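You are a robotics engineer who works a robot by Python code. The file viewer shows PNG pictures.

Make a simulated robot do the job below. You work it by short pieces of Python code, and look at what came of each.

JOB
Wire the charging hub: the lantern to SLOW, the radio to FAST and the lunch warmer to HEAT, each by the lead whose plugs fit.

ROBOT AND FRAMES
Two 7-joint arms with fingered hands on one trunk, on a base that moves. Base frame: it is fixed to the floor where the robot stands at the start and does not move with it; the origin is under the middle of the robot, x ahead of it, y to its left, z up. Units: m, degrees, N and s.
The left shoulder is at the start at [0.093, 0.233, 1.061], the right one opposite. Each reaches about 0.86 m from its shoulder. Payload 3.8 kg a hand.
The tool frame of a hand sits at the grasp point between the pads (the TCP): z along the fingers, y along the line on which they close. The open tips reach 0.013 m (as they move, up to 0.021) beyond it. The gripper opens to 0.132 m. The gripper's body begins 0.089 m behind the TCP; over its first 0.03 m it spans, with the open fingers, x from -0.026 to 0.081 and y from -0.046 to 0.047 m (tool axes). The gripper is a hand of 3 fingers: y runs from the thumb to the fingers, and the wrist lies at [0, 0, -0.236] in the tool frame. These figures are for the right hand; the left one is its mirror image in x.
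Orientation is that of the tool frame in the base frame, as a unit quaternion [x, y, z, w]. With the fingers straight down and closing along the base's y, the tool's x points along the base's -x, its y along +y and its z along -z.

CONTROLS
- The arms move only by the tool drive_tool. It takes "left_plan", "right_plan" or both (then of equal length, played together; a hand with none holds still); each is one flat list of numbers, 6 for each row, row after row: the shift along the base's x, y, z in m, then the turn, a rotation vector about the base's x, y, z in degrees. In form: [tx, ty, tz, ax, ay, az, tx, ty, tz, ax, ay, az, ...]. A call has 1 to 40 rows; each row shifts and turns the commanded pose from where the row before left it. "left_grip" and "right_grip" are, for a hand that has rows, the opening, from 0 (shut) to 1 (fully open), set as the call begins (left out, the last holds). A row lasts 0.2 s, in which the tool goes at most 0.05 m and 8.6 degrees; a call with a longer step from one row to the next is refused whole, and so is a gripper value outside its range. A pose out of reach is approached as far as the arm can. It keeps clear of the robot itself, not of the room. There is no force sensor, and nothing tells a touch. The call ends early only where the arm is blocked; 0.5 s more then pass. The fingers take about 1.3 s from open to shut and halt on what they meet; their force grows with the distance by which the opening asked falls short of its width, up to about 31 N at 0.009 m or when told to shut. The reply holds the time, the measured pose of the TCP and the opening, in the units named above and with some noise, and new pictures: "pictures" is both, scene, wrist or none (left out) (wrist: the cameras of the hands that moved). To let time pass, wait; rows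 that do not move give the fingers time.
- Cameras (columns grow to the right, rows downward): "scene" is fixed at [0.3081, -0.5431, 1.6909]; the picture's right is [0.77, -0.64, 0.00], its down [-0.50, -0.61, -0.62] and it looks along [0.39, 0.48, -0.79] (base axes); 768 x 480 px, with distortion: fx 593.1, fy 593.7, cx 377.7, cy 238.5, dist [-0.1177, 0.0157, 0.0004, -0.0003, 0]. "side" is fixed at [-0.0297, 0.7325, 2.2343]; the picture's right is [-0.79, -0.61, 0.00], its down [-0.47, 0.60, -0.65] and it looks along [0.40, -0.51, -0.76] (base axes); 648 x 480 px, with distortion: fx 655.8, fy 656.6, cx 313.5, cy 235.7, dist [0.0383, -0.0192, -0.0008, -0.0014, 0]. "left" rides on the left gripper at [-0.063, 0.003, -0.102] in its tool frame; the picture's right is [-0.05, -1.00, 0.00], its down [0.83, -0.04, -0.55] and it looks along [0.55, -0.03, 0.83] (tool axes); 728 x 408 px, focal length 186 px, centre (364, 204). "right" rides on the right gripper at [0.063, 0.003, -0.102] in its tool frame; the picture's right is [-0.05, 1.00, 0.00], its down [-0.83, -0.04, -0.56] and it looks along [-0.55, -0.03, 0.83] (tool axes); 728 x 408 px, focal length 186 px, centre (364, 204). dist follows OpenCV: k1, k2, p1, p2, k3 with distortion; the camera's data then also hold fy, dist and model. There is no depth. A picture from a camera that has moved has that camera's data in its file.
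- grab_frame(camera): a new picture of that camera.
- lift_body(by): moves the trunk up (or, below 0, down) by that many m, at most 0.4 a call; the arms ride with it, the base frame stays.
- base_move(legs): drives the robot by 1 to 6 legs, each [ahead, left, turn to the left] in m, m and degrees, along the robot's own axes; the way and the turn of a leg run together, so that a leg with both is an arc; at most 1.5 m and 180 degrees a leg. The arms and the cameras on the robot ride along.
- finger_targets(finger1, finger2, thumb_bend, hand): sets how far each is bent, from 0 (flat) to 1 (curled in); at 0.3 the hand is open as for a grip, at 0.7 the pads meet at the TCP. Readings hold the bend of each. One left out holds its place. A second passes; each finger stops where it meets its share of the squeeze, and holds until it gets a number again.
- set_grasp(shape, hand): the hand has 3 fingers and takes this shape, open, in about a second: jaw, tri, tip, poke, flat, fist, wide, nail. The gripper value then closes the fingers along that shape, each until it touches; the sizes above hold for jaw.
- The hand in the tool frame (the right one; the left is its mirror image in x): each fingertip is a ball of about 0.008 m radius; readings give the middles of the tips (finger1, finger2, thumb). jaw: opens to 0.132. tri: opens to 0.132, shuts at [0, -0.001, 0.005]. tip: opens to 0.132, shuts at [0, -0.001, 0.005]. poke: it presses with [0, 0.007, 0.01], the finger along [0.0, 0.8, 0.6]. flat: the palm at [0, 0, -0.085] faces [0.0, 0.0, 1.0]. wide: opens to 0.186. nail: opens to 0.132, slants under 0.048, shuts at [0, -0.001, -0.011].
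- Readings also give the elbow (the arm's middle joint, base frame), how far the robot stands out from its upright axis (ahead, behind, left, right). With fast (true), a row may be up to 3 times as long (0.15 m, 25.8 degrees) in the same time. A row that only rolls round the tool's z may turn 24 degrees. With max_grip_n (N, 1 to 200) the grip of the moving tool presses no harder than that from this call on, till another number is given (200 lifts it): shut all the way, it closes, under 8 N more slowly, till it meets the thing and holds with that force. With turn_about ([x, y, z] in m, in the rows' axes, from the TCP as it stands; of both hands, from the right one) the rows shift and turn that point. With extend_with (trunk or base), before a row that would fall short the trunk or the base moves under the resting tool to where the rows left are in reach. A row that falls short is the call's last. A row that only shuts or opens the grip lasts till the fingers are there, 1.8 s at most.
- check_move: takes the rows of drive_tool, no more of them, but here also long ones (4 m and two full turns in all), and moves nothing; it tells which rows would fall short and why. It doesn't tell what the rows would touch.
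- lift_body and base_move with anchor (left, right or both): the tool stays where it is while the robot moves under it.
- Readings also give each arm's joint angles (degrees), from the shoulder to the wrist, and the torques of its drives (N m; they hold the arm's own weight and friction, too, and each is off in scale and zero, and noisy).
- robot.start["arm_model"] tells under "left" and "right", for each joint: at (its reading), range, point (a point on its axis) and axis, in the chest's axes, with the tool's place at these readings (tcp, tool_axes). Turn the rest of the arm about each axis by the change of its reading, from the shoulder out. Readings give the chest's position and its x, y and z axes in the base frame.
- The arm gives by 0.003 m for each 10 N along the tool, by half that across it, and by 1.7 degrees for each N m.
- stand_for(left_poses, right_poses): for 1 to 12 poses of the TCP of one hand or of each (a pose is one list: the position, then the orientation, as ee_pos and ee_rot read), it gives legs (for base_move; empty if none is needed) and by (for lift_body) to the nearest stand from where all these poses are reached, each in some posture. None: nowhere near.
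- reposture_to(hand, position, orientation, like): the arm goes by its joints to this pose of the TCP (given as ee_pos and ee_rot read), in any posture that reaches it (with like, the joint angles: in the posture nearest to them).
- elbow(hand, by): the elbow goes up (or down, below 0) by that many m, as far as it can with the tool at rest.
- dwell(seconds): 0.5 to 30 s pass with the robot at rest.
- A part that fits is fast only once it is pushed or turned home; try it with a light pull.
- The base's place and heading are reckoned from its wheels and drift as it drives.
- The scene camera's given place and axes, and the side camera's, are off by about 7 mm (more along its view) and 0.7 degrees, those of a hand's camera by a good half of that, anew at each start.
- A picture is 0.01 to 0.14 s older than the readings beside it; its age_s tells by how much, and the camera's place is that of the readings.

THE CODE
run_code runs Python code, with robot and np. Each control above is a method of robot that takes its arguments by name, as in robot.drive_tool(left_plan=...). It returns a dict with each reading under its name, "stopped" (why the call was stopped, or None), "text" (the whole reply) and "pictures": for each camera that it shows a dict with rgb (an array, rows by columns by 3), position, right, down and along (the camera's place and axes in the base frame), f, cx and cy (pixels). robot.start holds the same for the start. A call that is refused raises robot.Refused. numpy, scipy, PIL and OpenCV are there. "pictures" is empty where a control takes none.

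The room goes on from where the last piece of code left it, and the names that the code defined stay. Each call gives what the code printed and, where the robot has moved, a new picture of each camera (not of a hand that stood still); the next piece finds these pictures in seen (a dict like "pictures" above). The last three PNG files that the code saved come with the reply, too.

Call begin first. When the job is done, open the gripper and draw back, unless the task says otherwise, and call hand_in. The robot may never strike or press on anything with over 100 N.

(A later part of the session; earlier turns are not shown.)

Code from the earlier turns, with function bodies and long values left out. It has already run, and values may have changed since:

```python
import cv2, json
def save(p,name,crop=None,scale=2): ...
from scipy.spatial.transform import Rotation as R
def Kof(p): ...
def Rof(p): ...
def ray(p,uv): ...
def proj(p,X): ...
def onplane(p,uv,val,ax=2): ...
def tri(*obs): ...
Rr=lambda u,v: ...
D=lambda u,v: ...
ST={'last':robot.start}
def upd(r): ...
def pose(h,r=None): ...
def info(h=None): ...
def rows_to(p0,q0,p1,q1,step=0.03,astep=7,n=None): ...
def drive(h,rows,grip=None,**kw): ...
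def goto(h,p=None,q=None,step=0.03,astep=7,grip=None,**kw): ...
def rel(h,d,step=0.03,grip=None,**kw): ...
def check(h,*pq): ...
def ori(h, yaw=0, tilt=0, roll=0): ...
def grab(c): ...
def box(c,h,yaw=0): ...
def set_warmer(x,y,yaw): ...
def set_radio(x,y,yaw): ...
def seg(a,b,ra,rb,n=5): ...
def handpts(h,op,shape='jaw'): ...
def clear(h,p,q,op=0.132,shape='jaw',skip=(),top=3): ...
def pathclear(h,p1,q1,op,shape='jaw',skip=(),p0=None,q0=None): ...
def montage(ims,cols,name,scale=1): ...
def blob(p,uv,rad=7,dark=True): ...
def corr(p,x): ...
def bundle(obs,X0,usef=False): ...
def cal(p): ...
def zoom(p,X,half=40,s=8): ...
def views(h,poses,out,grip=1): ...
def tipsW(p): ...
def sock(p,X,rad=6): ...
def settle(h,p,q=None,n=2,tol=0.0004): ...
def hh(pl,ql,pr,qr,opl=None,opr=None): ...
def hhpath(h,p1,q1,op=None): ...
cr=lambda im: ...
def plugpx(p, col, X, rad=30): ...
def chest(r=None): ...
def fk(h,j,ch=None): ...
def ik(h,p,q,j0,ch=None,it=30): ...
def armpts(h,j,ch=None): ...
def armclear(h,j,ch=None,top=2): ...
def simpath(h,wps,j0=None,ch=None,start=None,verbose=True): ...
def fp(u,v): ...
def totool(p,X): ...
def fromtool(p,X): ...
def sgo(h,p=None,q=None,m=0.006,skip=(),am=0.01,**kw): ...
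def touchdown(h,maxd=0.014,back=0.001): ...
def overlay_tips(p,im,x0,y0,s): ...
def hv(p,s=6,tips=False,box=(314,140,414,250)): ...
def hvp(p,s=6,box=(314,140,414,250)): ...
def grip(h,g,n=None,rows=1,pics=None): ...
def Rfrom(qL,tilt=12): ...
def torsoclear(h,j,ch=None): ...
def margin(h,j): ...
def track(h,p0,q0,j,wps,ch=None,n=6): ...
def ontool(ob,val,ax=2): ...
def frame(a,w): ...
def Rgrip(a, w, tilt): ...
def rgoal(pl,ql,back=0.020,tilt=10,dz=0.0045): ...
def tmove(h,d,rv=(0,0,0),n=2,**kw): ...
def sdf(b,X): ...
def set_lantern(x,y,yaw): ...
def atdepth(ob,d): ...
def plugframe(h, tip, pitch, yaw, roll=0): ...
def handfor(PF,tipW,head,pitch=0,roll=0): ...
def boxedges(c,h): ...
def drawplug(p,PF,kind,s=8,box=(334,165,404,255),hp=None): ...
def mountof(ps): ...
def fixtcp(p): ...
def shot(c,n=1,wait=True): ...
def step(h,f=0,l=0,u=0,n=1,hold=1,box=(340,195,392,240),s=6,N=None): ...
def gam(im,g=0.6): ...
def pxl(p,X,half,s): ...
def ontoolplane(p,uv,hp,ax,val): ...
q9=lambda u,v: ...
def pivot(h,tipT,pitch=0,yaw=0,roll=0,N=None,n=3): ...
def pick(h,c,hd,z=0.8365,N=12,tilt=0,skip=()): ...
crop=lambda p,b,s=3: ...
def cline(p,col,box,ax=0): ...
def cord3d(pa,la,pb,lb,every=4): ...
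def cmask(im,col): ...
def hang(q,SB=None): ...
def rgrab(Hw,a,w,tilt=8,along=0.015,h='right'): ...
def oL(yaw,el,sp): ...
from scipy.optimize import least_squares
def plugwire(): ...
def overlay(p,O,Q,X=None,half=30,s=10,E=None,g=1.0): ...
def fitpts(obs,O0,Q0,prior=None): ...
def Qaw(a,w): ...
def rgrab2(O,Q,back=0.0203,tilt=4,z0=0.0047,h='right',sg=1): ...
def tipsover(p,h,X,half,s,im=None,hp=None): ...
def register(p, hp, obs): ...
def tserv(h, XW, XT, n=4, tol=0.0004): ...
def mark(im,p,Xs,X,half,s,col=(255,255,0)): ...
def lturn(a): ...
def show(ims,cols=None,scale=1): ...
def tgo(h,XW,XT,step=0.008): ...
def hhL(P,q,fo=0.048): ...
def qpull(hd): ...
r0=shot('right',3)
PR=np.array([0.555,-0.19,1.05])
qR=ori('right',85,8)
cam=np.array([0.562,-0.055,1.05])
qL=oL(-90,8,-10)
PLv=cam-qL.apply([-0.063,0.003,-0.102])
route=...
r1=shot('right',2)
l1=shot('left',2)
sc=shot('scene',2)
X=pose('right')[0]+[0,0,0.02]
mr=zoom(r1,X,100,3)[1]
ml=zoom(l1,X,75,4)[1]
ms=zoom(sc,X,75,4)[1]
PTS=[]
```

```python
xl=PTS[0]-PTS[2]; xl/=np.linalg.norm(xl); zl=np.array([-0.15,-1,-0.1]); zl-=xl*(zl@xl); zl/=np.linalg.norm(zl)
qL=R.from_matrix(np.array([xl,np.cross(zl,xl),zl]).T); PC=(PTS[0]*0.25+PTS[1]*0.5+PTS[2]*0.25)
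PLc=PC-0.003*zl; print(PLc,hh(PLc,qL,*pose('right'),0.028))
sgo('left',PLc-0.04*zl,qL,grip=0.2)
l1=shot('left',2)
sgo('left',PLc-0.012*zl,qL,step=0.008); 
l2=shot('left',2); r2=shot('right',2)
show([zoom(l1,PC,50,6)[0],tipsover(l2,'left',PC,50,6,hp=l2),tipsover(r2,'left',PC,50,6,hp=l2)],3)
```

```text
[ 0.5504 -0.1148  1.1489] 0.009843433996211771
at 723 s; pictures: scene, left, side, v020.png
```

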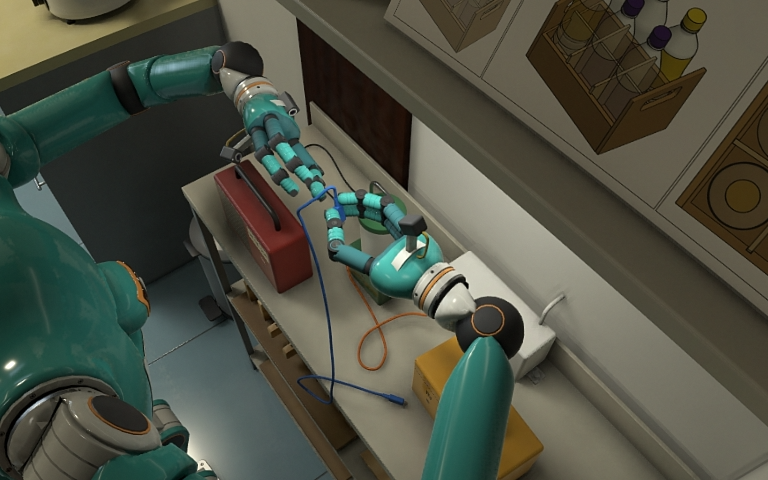

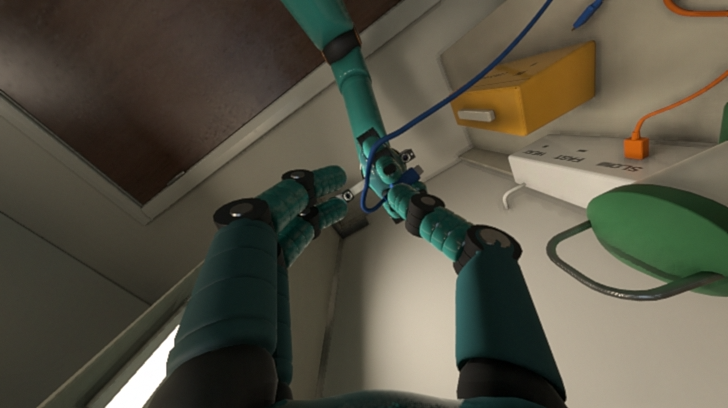

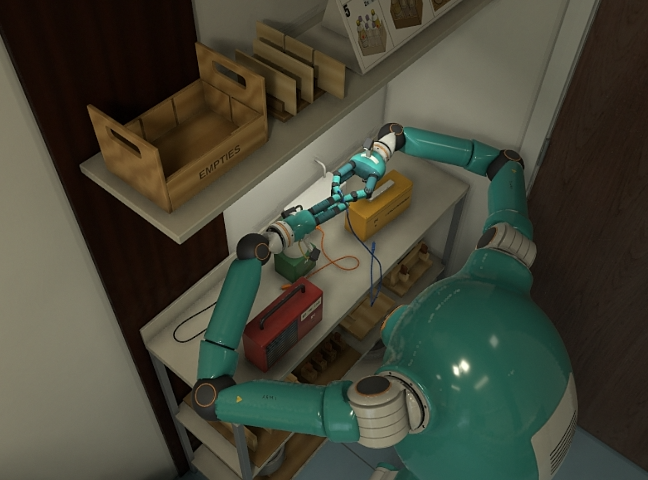

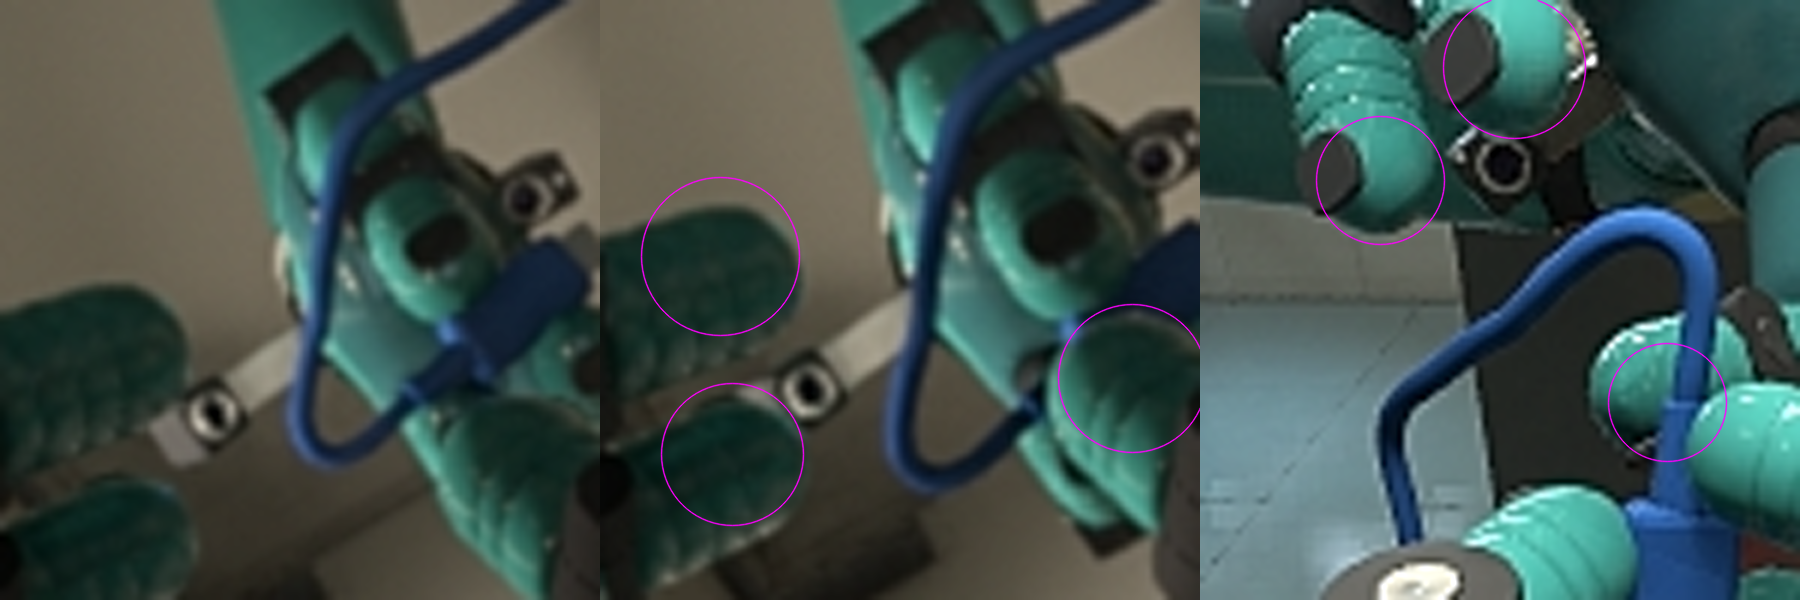

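```python
sgo('left',PLc-0.002*xl,qL,step=0.004,m=0.004)
r=upd(robot.finger_targets(finger1=0.685,finger2=0.685,thumb_bend=0.685,hand='left')); print(r['left_fingertips'],r['left_bend'])
la_=shot('left',1); ra_=shot('right',1)
r=upd(robot.finger_targets(finger1=0.71,finger2=0.71,thumb_bend=0.71,hand='left')); print(r['left_fingertips'],r['left_bend'])
l2=shot('left',2); r2=shot('right',2)
show([zoom(la_,PC,40,8)[0],zoom(ra_,PC,40,8)[0],zoom(l2,PC,40,8)[0],zoom(r2,PC,40,8)[0]],2)
```

```text
[[-0.0115, 0.0122, 0.0048], [0.0121, 0.0124, 0.0044], [0.0005, -0.0123, 0.004]] [0.68, 0.68, 0.68]
[[-0.0119, 0.0072, 0.0037], [0.012, 0.0056, 0.0039], [0.0005, -0.0084, 0.0039]] [0.71, 0.71, 0.7]
at 728 s; pictures: scene, left, side, v021.png
```

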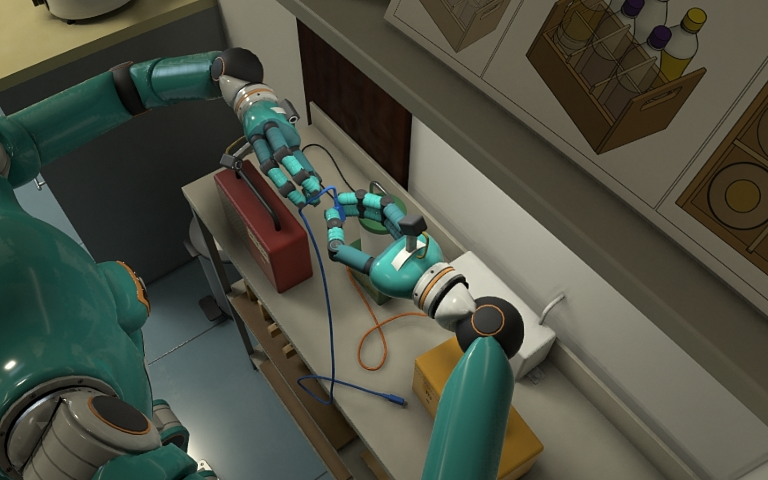

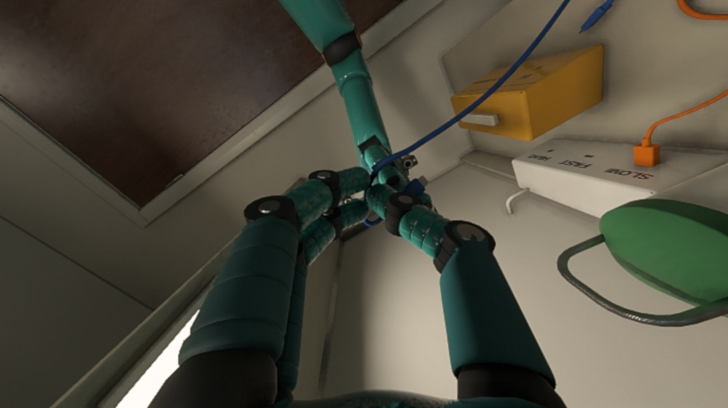

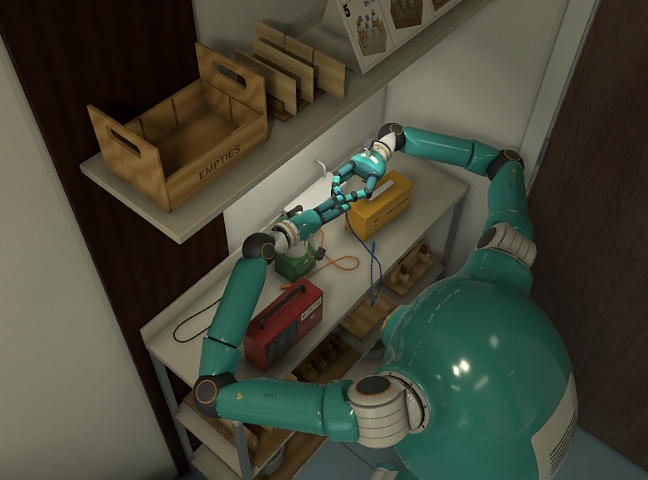

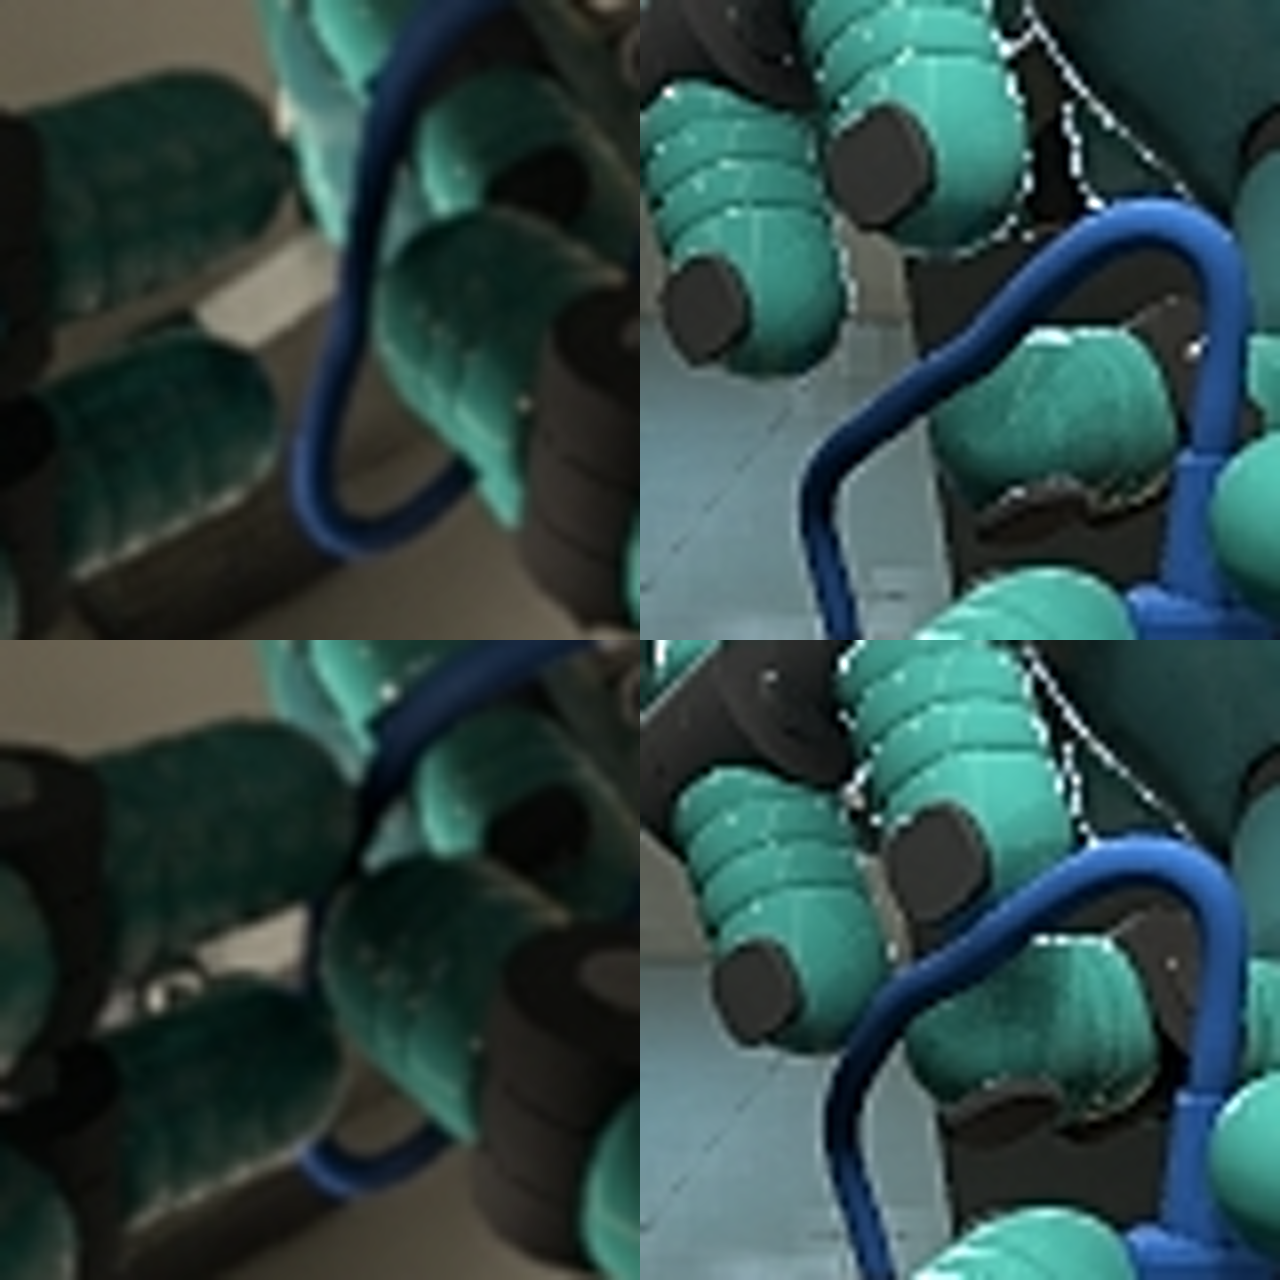

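```python
r=upd(robot.finger_targets(finger1=0.67,finger2=0.67,thumb_bend=0.68,hand='left'))
tmove('left',(0,0.001,0.006),n=3)
r=upd(robot.finger_targets(finger1=0.712,finger2=0.712,thumb_bend=0.712,hand='left')); print(r['left_fingertips'],r['left_bend'])
l2=shot('left',2); r2=shot('right',2); sc=shot('scene',2)
show([zoom(l2,PC,40,8)[0],zoom(r2,PC,40,8)[0],zoom(sc,PC,32,10)[0]],3)
```

```text
[[-0.012, 0.0068, 0.0045], [0.0118, 0.0086, 0.006], [0.0003, -0.009, 0.0038]] [0.7, 0.7, 0.7]
at 732 s; pictures: scene, left, side, v022.png
```

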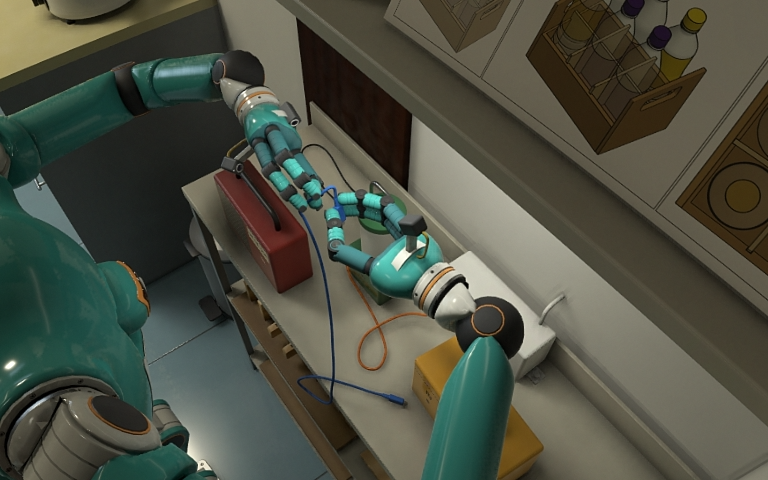

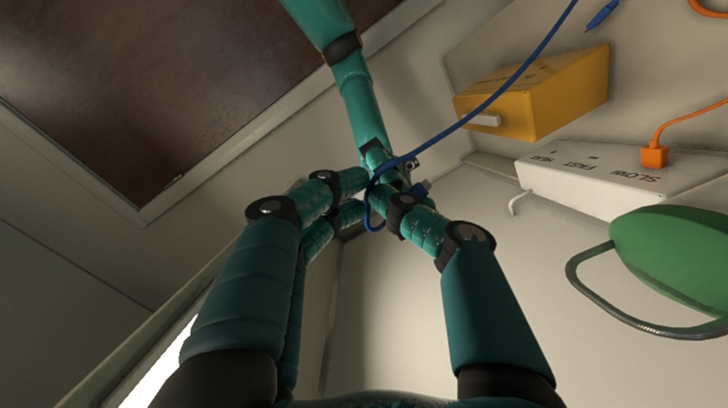

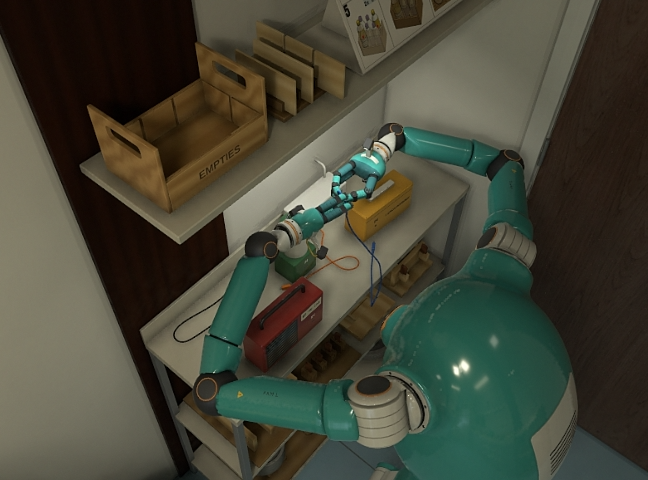

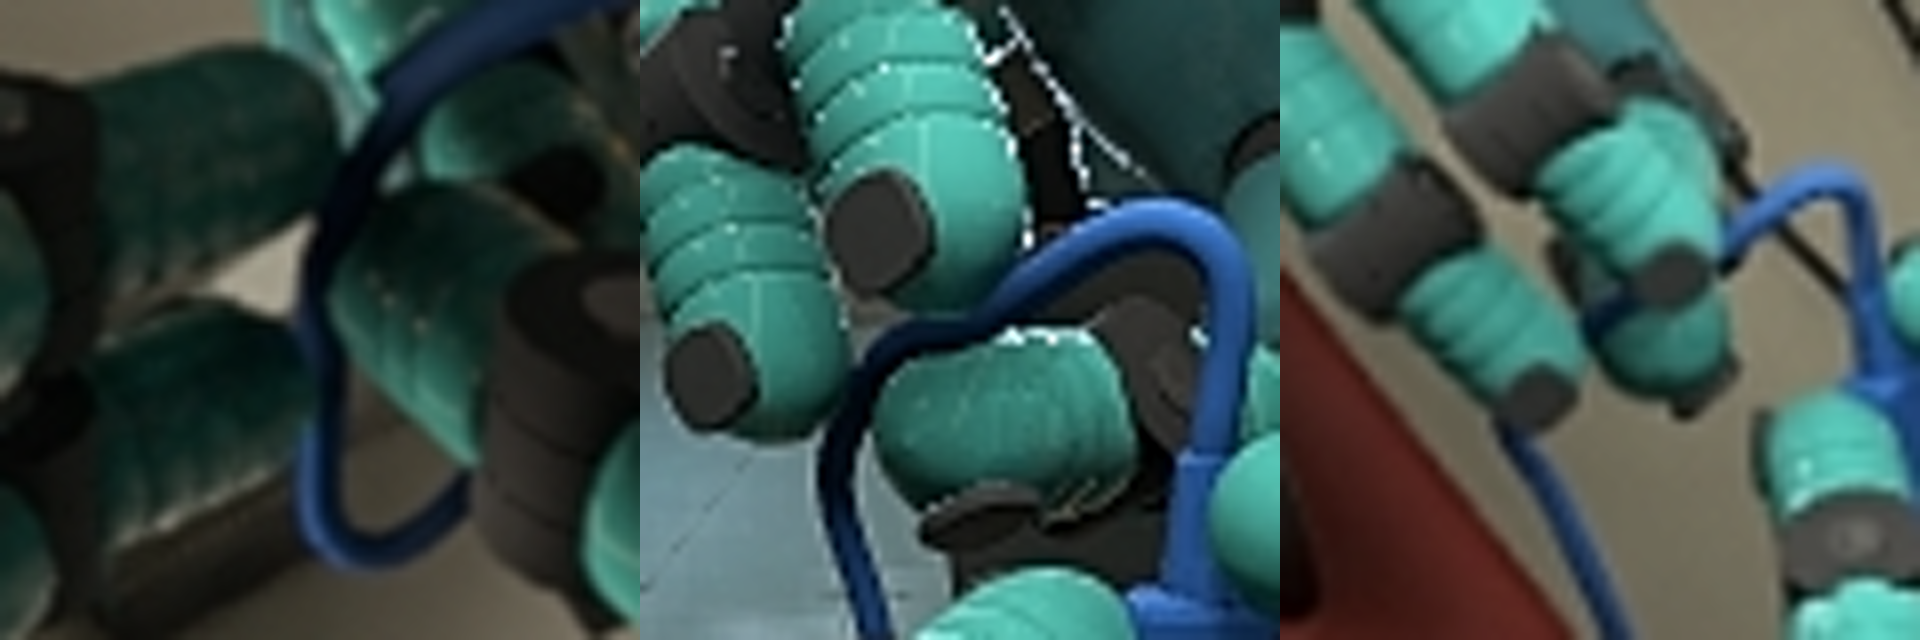

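```python
r=upd(robot.finger_targets(finger1=0.72,finger2=0.72,thumb_bend=0.72,hand='left')); print(r['left_fingertips'],r['left_bend'])
grip('right',0.2); upd(robot.dwell(seconds=1.0))
v5=shot('right',3); l5=shot('left',2); sc=shot('scene',2)
X=fromtool(v5,[0.005,0,0.012])
show([zoom(v5,X,53,6)[0][:636,:636],zoom(l5,X,53,6)[0],zoom(sc,X,53,6)[0]],3)
```

```text
[[-0.0114, 0.0065, 0.0045], [0.0118, 0.0067, 0.0042], [0.0005, -0.0083, 0.0025]] [0.71, 0.71, 0.7]
grip 0.0267 [[0.012, 0.0218, 0.0055], [-0.0117, 0.022, 0.0062], [0.0007, -0.0227, 0.0043]] [0.62, 0.62, 0.62]
at 737 s; pictures: scene, right, side, v023.png
```

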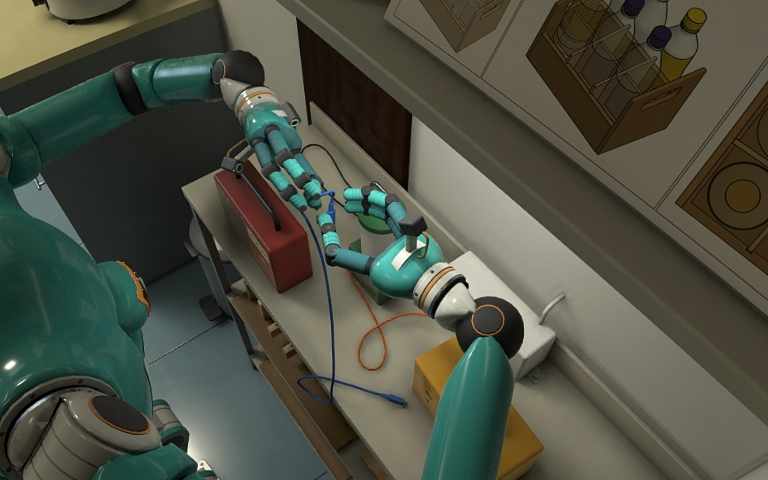

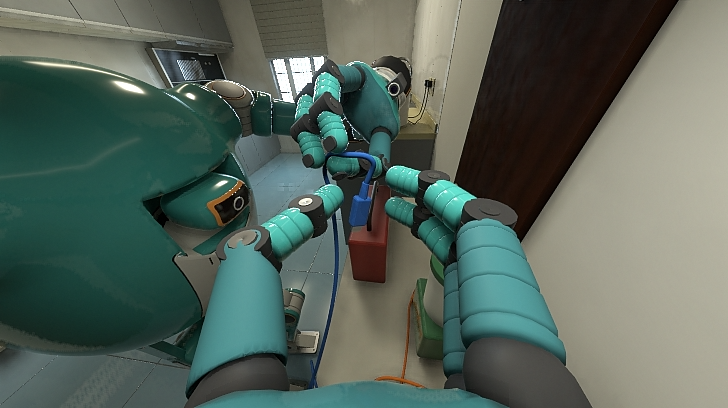

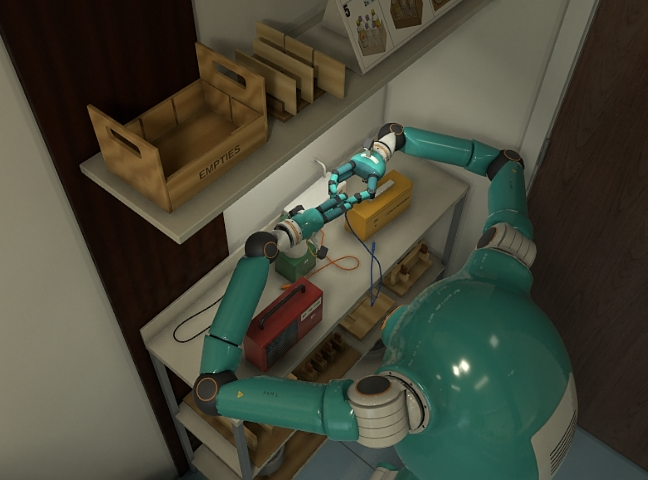

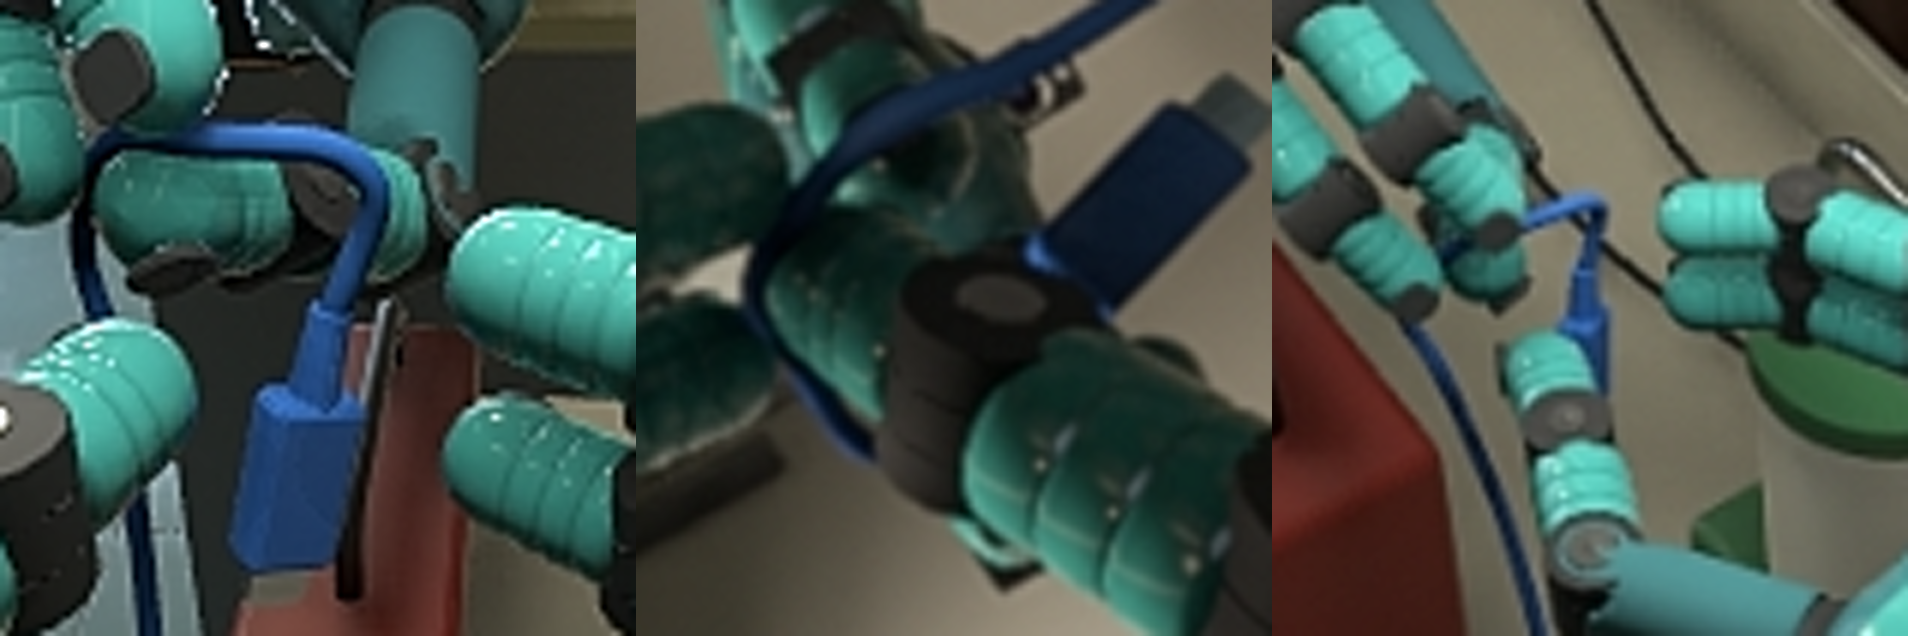

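```python
tmove('right',(-0.03,0,0),n=4); v4=shot('right',3); l4=shot('left',2)
X=fromtool(v5,[-0.008,-0.003,0.014])
show([zoom(v5,X,32,12)[0],zoom(v4,X,32,12)[0],zoom(l4,X,32,12)[0]],2)
```

```text
at 740 s; pictures: scene, right, side, v024.png
```

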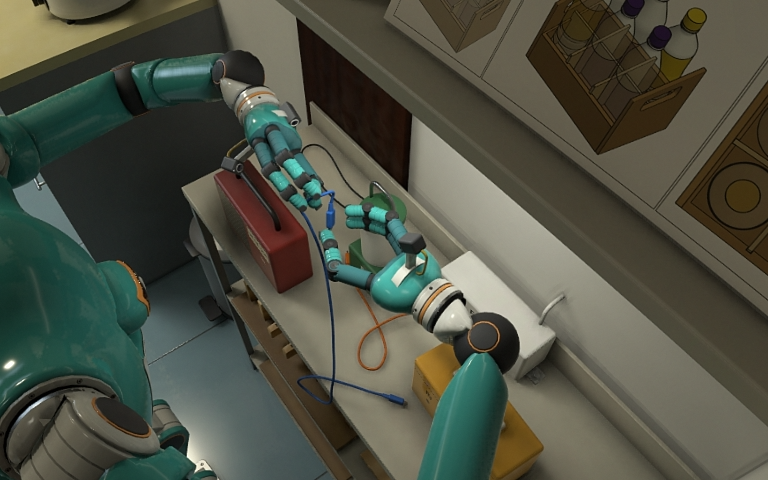

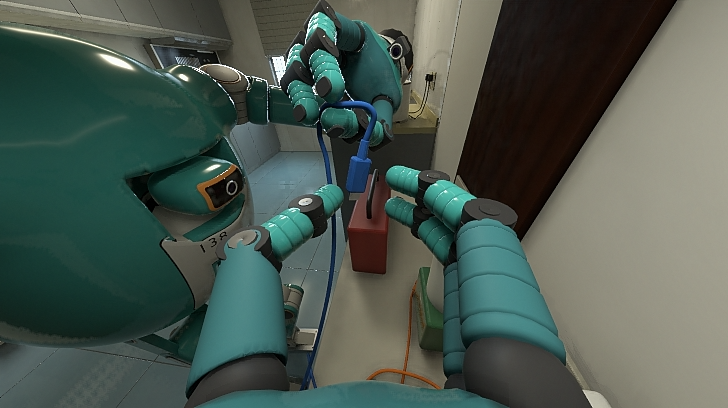

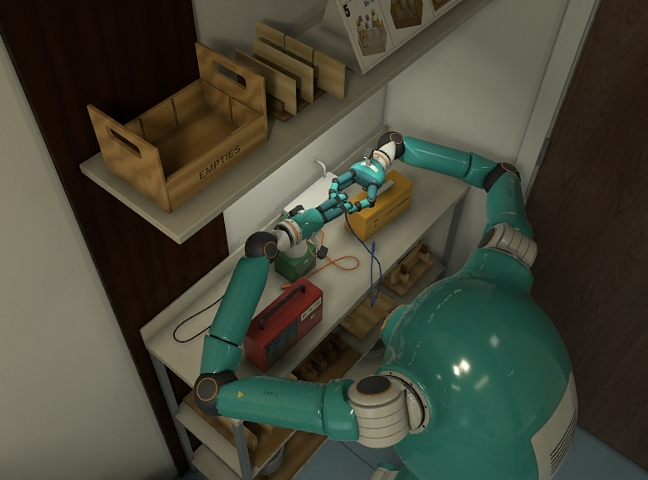

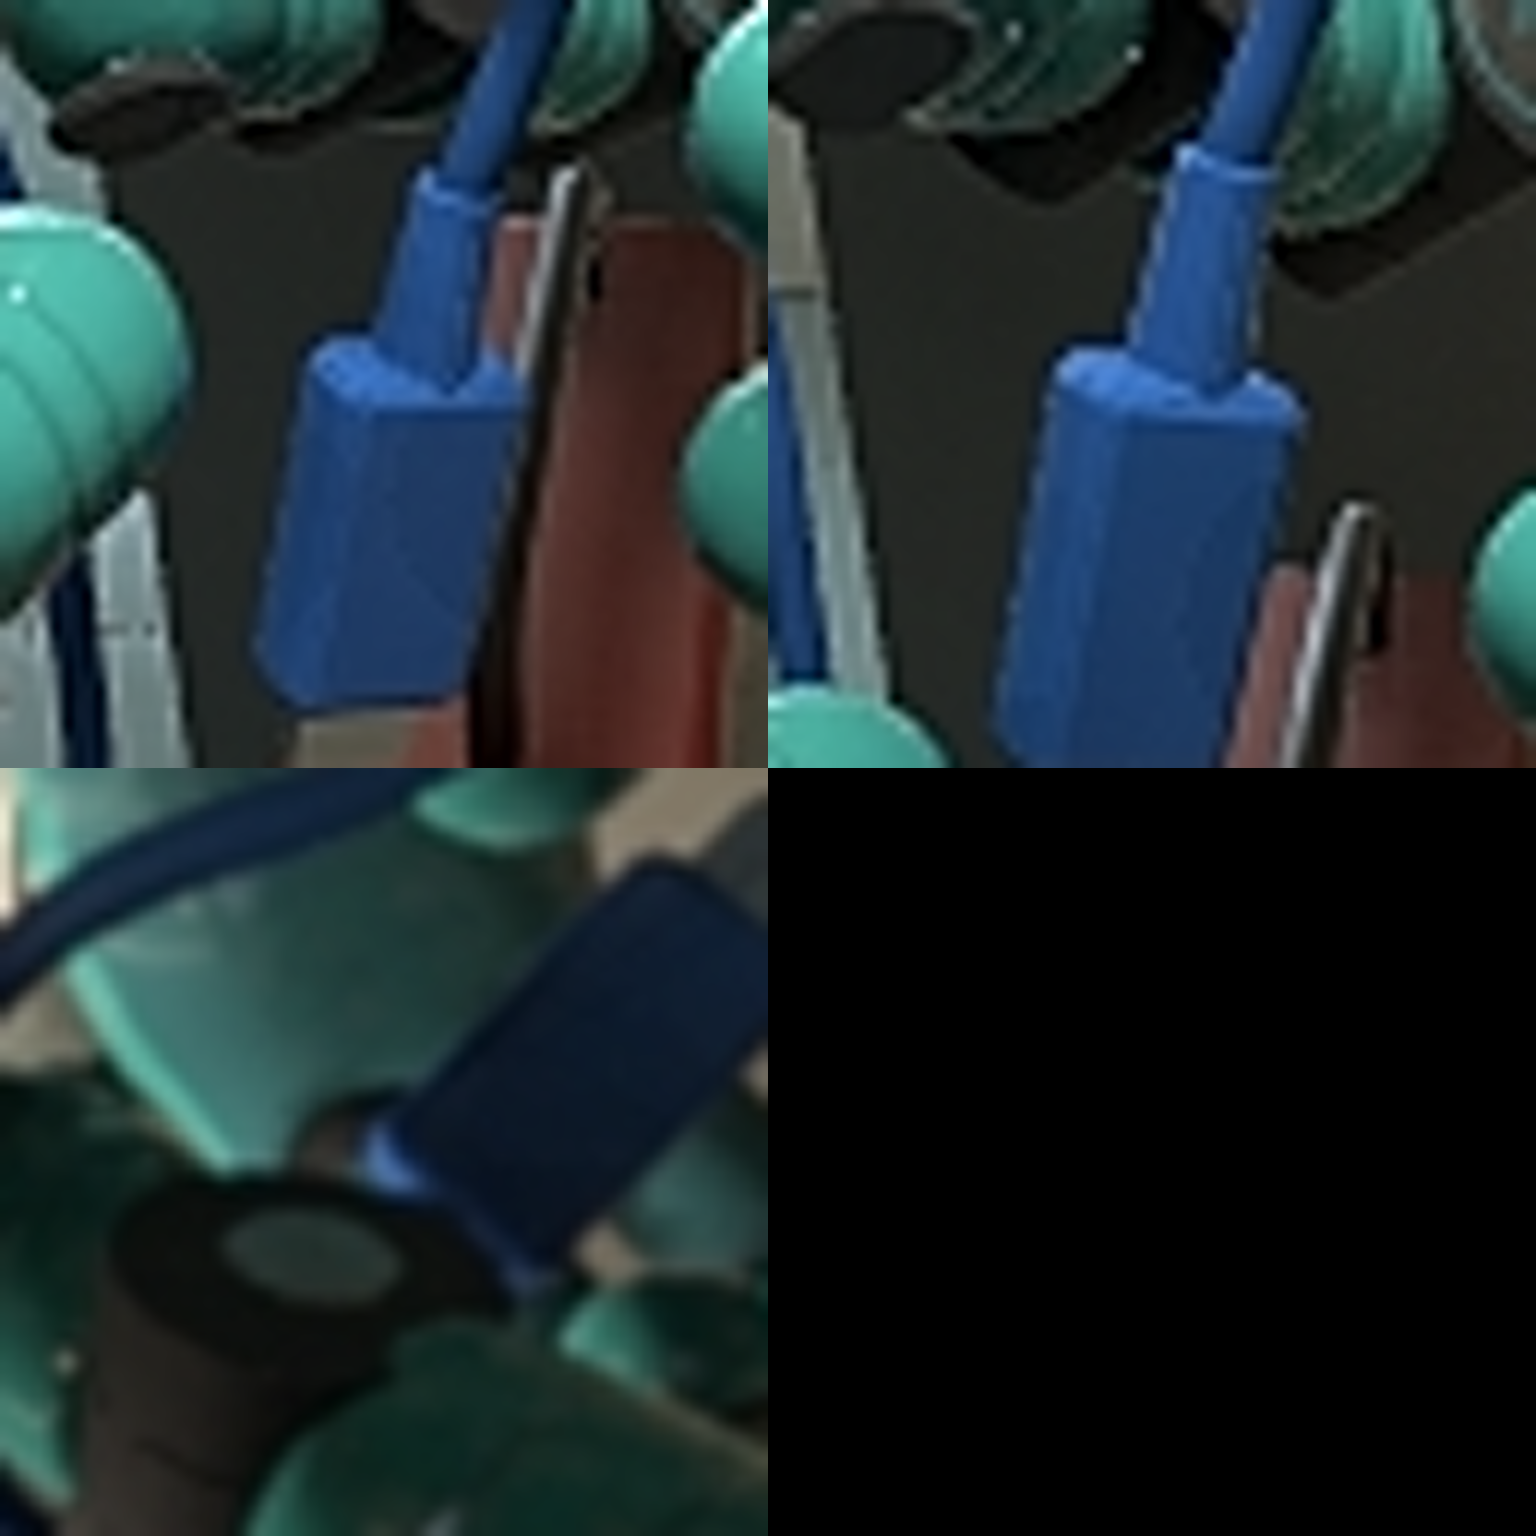

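```python
PM={'L':0.024,'W':0.0125,'T':0.0066,'r':0.0013,'RL':0.0115,'r0':0.003,'r1':0.0022}
def plugsdf(P,pm=PM,parts=False):
    q=np.abs(P-[-pm['L']/2,0,0])-(np.array([pm['L'],pm['W'],pm['T']])/2-pm['r'])
    d1=np.linalg.norm(np.maximum(q,0),axis=-1)+np.minimum(q.max(-1),0)-pm['r']
    s=-P[...,0]-pm['L']; rr=pm['r0']+(pm['r1']-pm['r0'])*np.clip(s/pm['RL'],0,1)
    q2=np.stack([np.linalg.norm(P[...,1:],axis=-1)-rr,np.maximum(s-pm['RL'],-s-0.002)],-1)
    d2=np.linalg.norm(np.maximum(q2,0),axis=-1)+np.minimum(q2.max(-1),0)
    return np.minimum(d1,d2)
def colf(im,col):
    r,g,b=[im[...,i].astype(float) for i in range(3)]
    return (b-np.maximum(r,g))/(b+12) if col=='blue' else (r-np.maximum(g,b))/(r+12)
def contour(p,X,col='blue',half=36,thr=None,skipteal=True):
    p=cal(p); c=proj(p,X)[0].astype(int); s=4
    im=cv2.copyMakeBorder(p['rgb'],200,200,200,200,cv2.BORDER_REPLICATE)[c[1]-half+200:c[1]+half+200,c[0]-half+200:c[0]+half+200].astype(np.float32)
    im=cv2.resize(im,None,fx=s,fy=s,interpolation=cv2.INTER_CUBIC); f=colf(im,col)
    m=(f>(thr or 0.2)).astype(np.uint8); m=cv2.morphologyEx(m,cv2.MORPH_OPEN,np.ones((5,5)))
    teal=((im[...,1]-im[...,0])/(im[...,1]+8)>0.36)&(im[...,1]>im[...,2]*0.98); teal=cv2.dilate(cv2.morphologyEx(teal.astype(np.uint8),cv2.MORPH_OPEN,np.ones((5,5))),np.ones((13,13)))
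    cs=cv2.findContours(m,cv2.RETR_LIST,cv2.CHAIN_APPROX_NONE)[0]; P=np.vstack([c_[::3,0] for c_ in cs if len(c_)>20])
    ok=(P.min(1)>2)&(P.max(1)<2*half*s-3)
    if skipteal: ok&=teal[P[:,1],P[:,0]]==0
    return (P[ok]+.5)/s-.5+c-half
def rays(p,uv):
    p=cal(p); M=Rof(p); K=Kof(p)
    d=np.c_[(uv[:,0]-K[0,2])/K[0,0],(uv[:,1]-K[1,2])/K[1,1],np.ones(len(uv))]@M.T
    return np.array(p['position']),d/np.linalg.norm(d,axis=1)[:,None]
def raysdf(o,D,O,Q,pm=PM):
    ol=Q.inv().apply(o-O); Dl=Q.inv().apply(D); t0=(np.array([-0.016,0,0])-ol)@Dl.T
    T=t0[:,None]+np.linspace(-0.022,0.022,89)[None]; P=ol+T[...,None]*Dl[:,None]; S=plugsdf(P,pm); i=S.argmin(1); k=np.arange(len(D))
    return S[k,i],P[k,i]
def fitsil(views,O0,Q0,pts=(),gates=(0.004,0.002,0.0012),free=(),pm=PM,prior=None,grow=0.0):
    V=[(rays(p,uv),uv) for p,uv in views]; x=np.zeros(6+3*len(free))
    def un(x,i): return O0+x[:3]+(x[6+3*free.index(i):9+3*free.index(i)] if i in free else 0),R.from_rotvec(x[3:6])*Q0
    for g in gates:
        sel=[]
        for i,((o,D),uv) in enumerate(V):
            d,P=raysdf(o,D,*un(x,i),pm); sel.append((np.abs(d)<g)&(P[:,0]>-pm['L']-pm['RL']+0.002))
        def res(x):
            r=[(raysdf(o,D[s],*un(x,i),pm)[0]-grow)*1000 for i,(((o,D),uv),s) in enumerate(zip(V,sel))]
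            O,Q=un(x,-1)
            for (p,uv),Xp in pts: r.append((proj(cal(p),O+Q.apply(np.array(Xp,float)))[0]-np.array(uv))*1.5)
            r.append(x[6:]*60); r.append(x[:3]*5); r.append(x[3:6]*0.05)
            if prior: r.append(np.array(prior(O,Q)))
            return np.concatenate(r)
        s_=least_squares(res,x,x_scale=[.001]*3+[.05]*3+[.001]*(len(x)-6),loss='soft_l1',f_scale=0.3,diff_step=None,max_nfev=60); x=s_.x
    n=[int(s.sum()) for s in sel]; print('n',n,'rms %.2f mm'%np.sqrt(np.mean(s_.fun[:sum(n)]**2)),'mean %.2f'%np.mean(s_.fun[:sum(n)]),'shifts',x[6:].round(4))
    ST['fitviews']=[(views[i][0],views[i][1][sel[i]],un(x,i)) for i in range(len(V))]
    return un(x,-1)
def showfit(half=32,s=10,cols=None):
    ims=[]
    for p,uv,(O,Q) in ST['fitviews']:
        X=O+Q.apply([-0.012,0,0]); im=overlay(p,O,Q,X,half,s)[0]; uv0=proj(cal(p),X)[0].astype(int)-half
        for u in ((uv-uv0+.5)*s-.5).round().astype(int): cv2.circle(im,tuple(map(int,u)),2,(255,0,255),-1)
        ims.append(im)
    show(ims,cols or min(3,len(ims)))
def descr(p,O,Q):
    t,q=p['tcp']; a=q.inv().apply(Q.apply([1,0,0])); w=q.inv().apply(Q.apply([0,1,0])); w=w*np.sign(w[1])
    print('in tool: back',totool(p,O+Q.apply([-0.024,0,0])),'tip',totool(p,O+Q.apply([0.0066,0,0])),'pitch %.1f yaw(y) %.1f roll(z of +y edge) %.1f'%(np.degrees(np.arcsin(a[2])),np.degrees(np.arcsin(a[1])),np.degrees(np.arcsin(w[2]))))
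m5=zoom(v5,X,32,12)[1]; m4=zoom(v4,X,32,12)[1]
Hn=tri(m5(455,190),m4(1228,160))[0]; Bn=tri(m5(420,368),m4(1185,378))[0]; print(totool(v5,Hn),totool(v5,Bn))
a0=v5['tcp'][1].apply([-0.96,-0.27,0]); Q0=Qaw(a0,v5['tcp'][1].apply([-0.25,0.9,0.42])); O0=Bn+0.024*a0
Xc=Bn+0.01*a0
O,Q=fitsil([(p,contour(p,Xc)) for p in (v5,v4,l4)],O0,Q0,pts=[(m5(455,190),[-0.0355,0,0]),(m4(1228,160),[-0.0355,0,0])],free=(2,))
descr(v5,O,Q); showfit()
```

```text
[0.0021 0.0009 0.0213] [-0.0091 -0.0018  0.0191]
n [129, 165, 92] rms 0.39 mm mean 0.10 shifts [ 0.0034 -0.0006 -0.0029]
in tool: back [-0.0054 -0.0018  0.0132] tip [-0.035  -0.0091  0.011 ] pitch -4.2 yaw(y) -13.8 roll(z of +y edge) 17.6
at 740 s; pictures: v025.png
```

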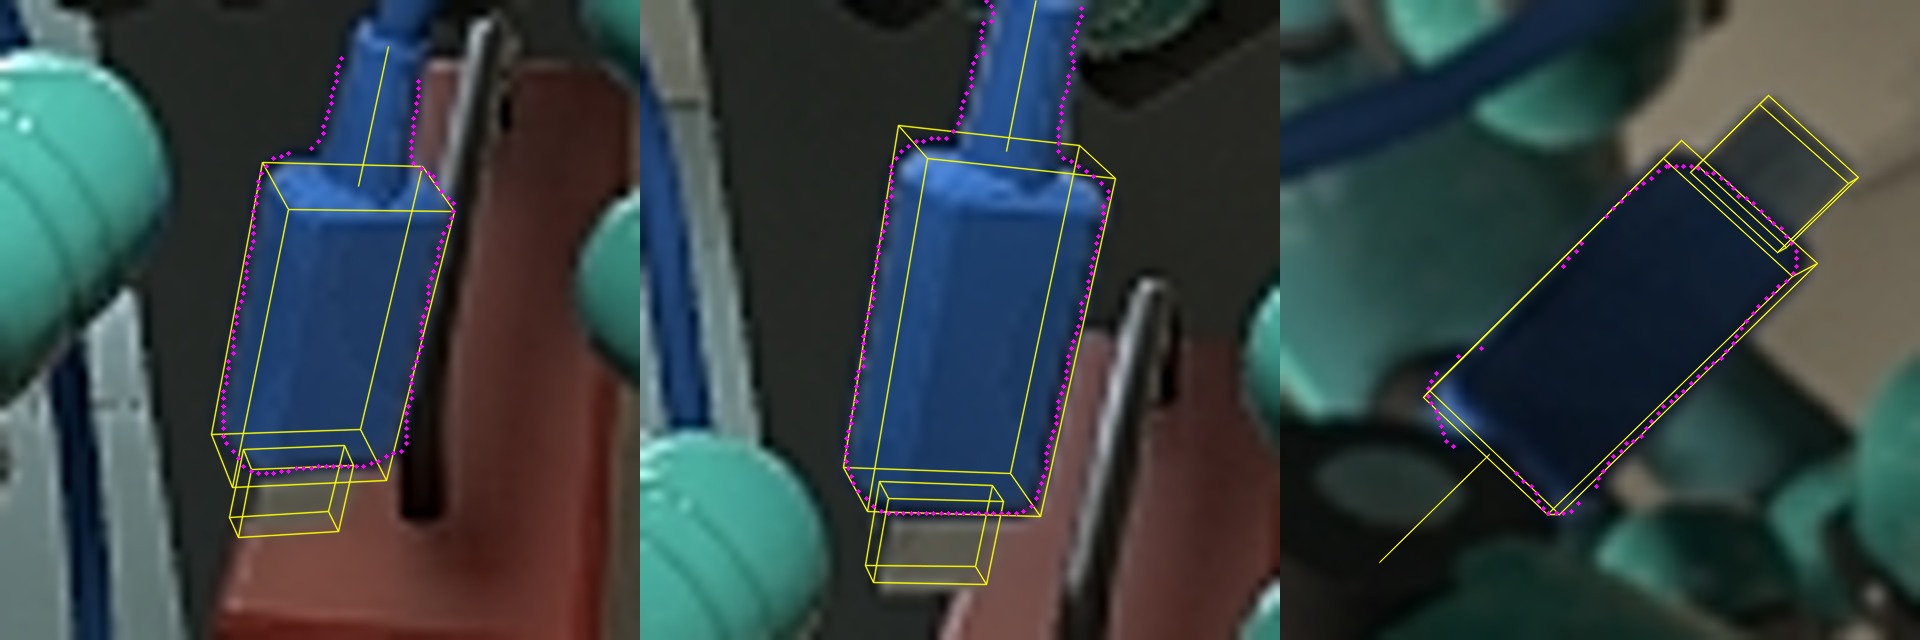

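```python
from scipy.ndimage import map_coordinates, gaussian_filter
_contour=contour
def contour(p,X,col='blue',half=36,thr=None,skipteal=True):
    P=_contour(p,X,col,half,thr,skipteal); im=p['rgb'].astype(float)
    f=gaussian_filter(colf(im,col),1.0); gy,gx=np.gradient(f)
    n=np.c_[map_coordinates(gx,P[:,::-1].T,order=1),map_coordinates(gy,P[:,::-1].T,order=1)]; n/=np.linalg.norm(n,axis=1)[:,None]+1e-9
    t=np.linspace(-1.8,1.8,25); S=P[:,None]+t[None,:,None]*n[:,None]
    L=im@np.array([0.33,0.45,0.22]); V=map_coordinates(L,[S[...,1],S[...,0]],order=3,mode='nearest')
    G=np.abs(np.gradient(V,axis=1)); i=G.argmax(1); k=np.arange(len(P)); ok=(i>1)&(i<23)&(G[k,i]>1.6)
    return S[k,i][ok]
views=[(p,contour(p,Xc)) for p in (v5,v4,l4)]
hp=[(m5(455,190),None),(m4(1228,160),None)]
for L_,W_ in [(0.024,0.0125),(0.023,0.0125),(0.022,0.0125),(0.022,0.012),(0.023,0.013)]:
    pm=dict(PM,L=L_,W=W_)
    O,Q=fitsil(views,Bn+L_*a0,Q0,pts=[(o,[-L_-0.0115,0,0]) for o,_ in hp],free=(2,),pm=pm); print(L_,W_,totool(v5,O+Q.apply([-L_,0,0]))); descr(v5,O,Q)
showfit()
```

```text
n [122, 160, 78] rms 0.45 mm mean 0.10 shifts [ 0.0023  0.0019 -0.0021]
0.024 0.0125 [-0.0062 -0.0017  0.0146]
in tool: back [-0.0062 -0.0017  0.0146] tip [-0.0356 -0.009   0.0105] pitch -7.7 yaw(y) -13.9 roll(z of +y edge) 18.6
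n [119, 160, 79] rms 0.45 mm mean 0.13 shifts [ 0.0007  0.0058 -0.0022]
0.023 0.0125 [-0.0062 -0.0018  0.0137]
in tool: back [-0.0053 -0.0016  0.0138] tip [-0.0346 -0.0088  0.0093] pitch -8.5 yaw(y) -13.8 roll(z of +y edge) 18.4
n [113, 153, 78] rms 0.44 mm mean 0.10 shifts [-0.0009  0.0102 -0.0026]
0.022 0.0125 [-0.0059 -0.0018  0.0121]
in tool: back [-0.004  -0.0013  0.0123] tip [-0.0334 -0.0086  0.0081] pitch -7.9 yaw(y) -13.8 roll(z of +y edge) 17.6
n [108, 160, 78] rms 0.48 mm mean 0.05 shifts [-0.002   0.0154 -0.0035]
0.022 0.012 [-0.0048 -0.0018  0.0092]
in tool: back [-0.0029 -0.0013  0.0096] tip [-0.0321 -0.0086  0.0042] pitch -10.1 yaw(y) -13.8 roll(z of +y edge) 17.7
n [121, 159, 79] rms 0.46 mm mean 0.09 shifts [ 0.0014  0.003  -0.0019]
0.023 0.013 [-0.0068 -0.0018  0.0148]
in tool: back [-0.0058 -0.0016  0.0149] tip [-0.0353 -0.0088  0.0106] pitch -8.0 yaw(y) -13.6 roll(z of +y edge) 20.6
at 740 s; pictures: v026.png
```

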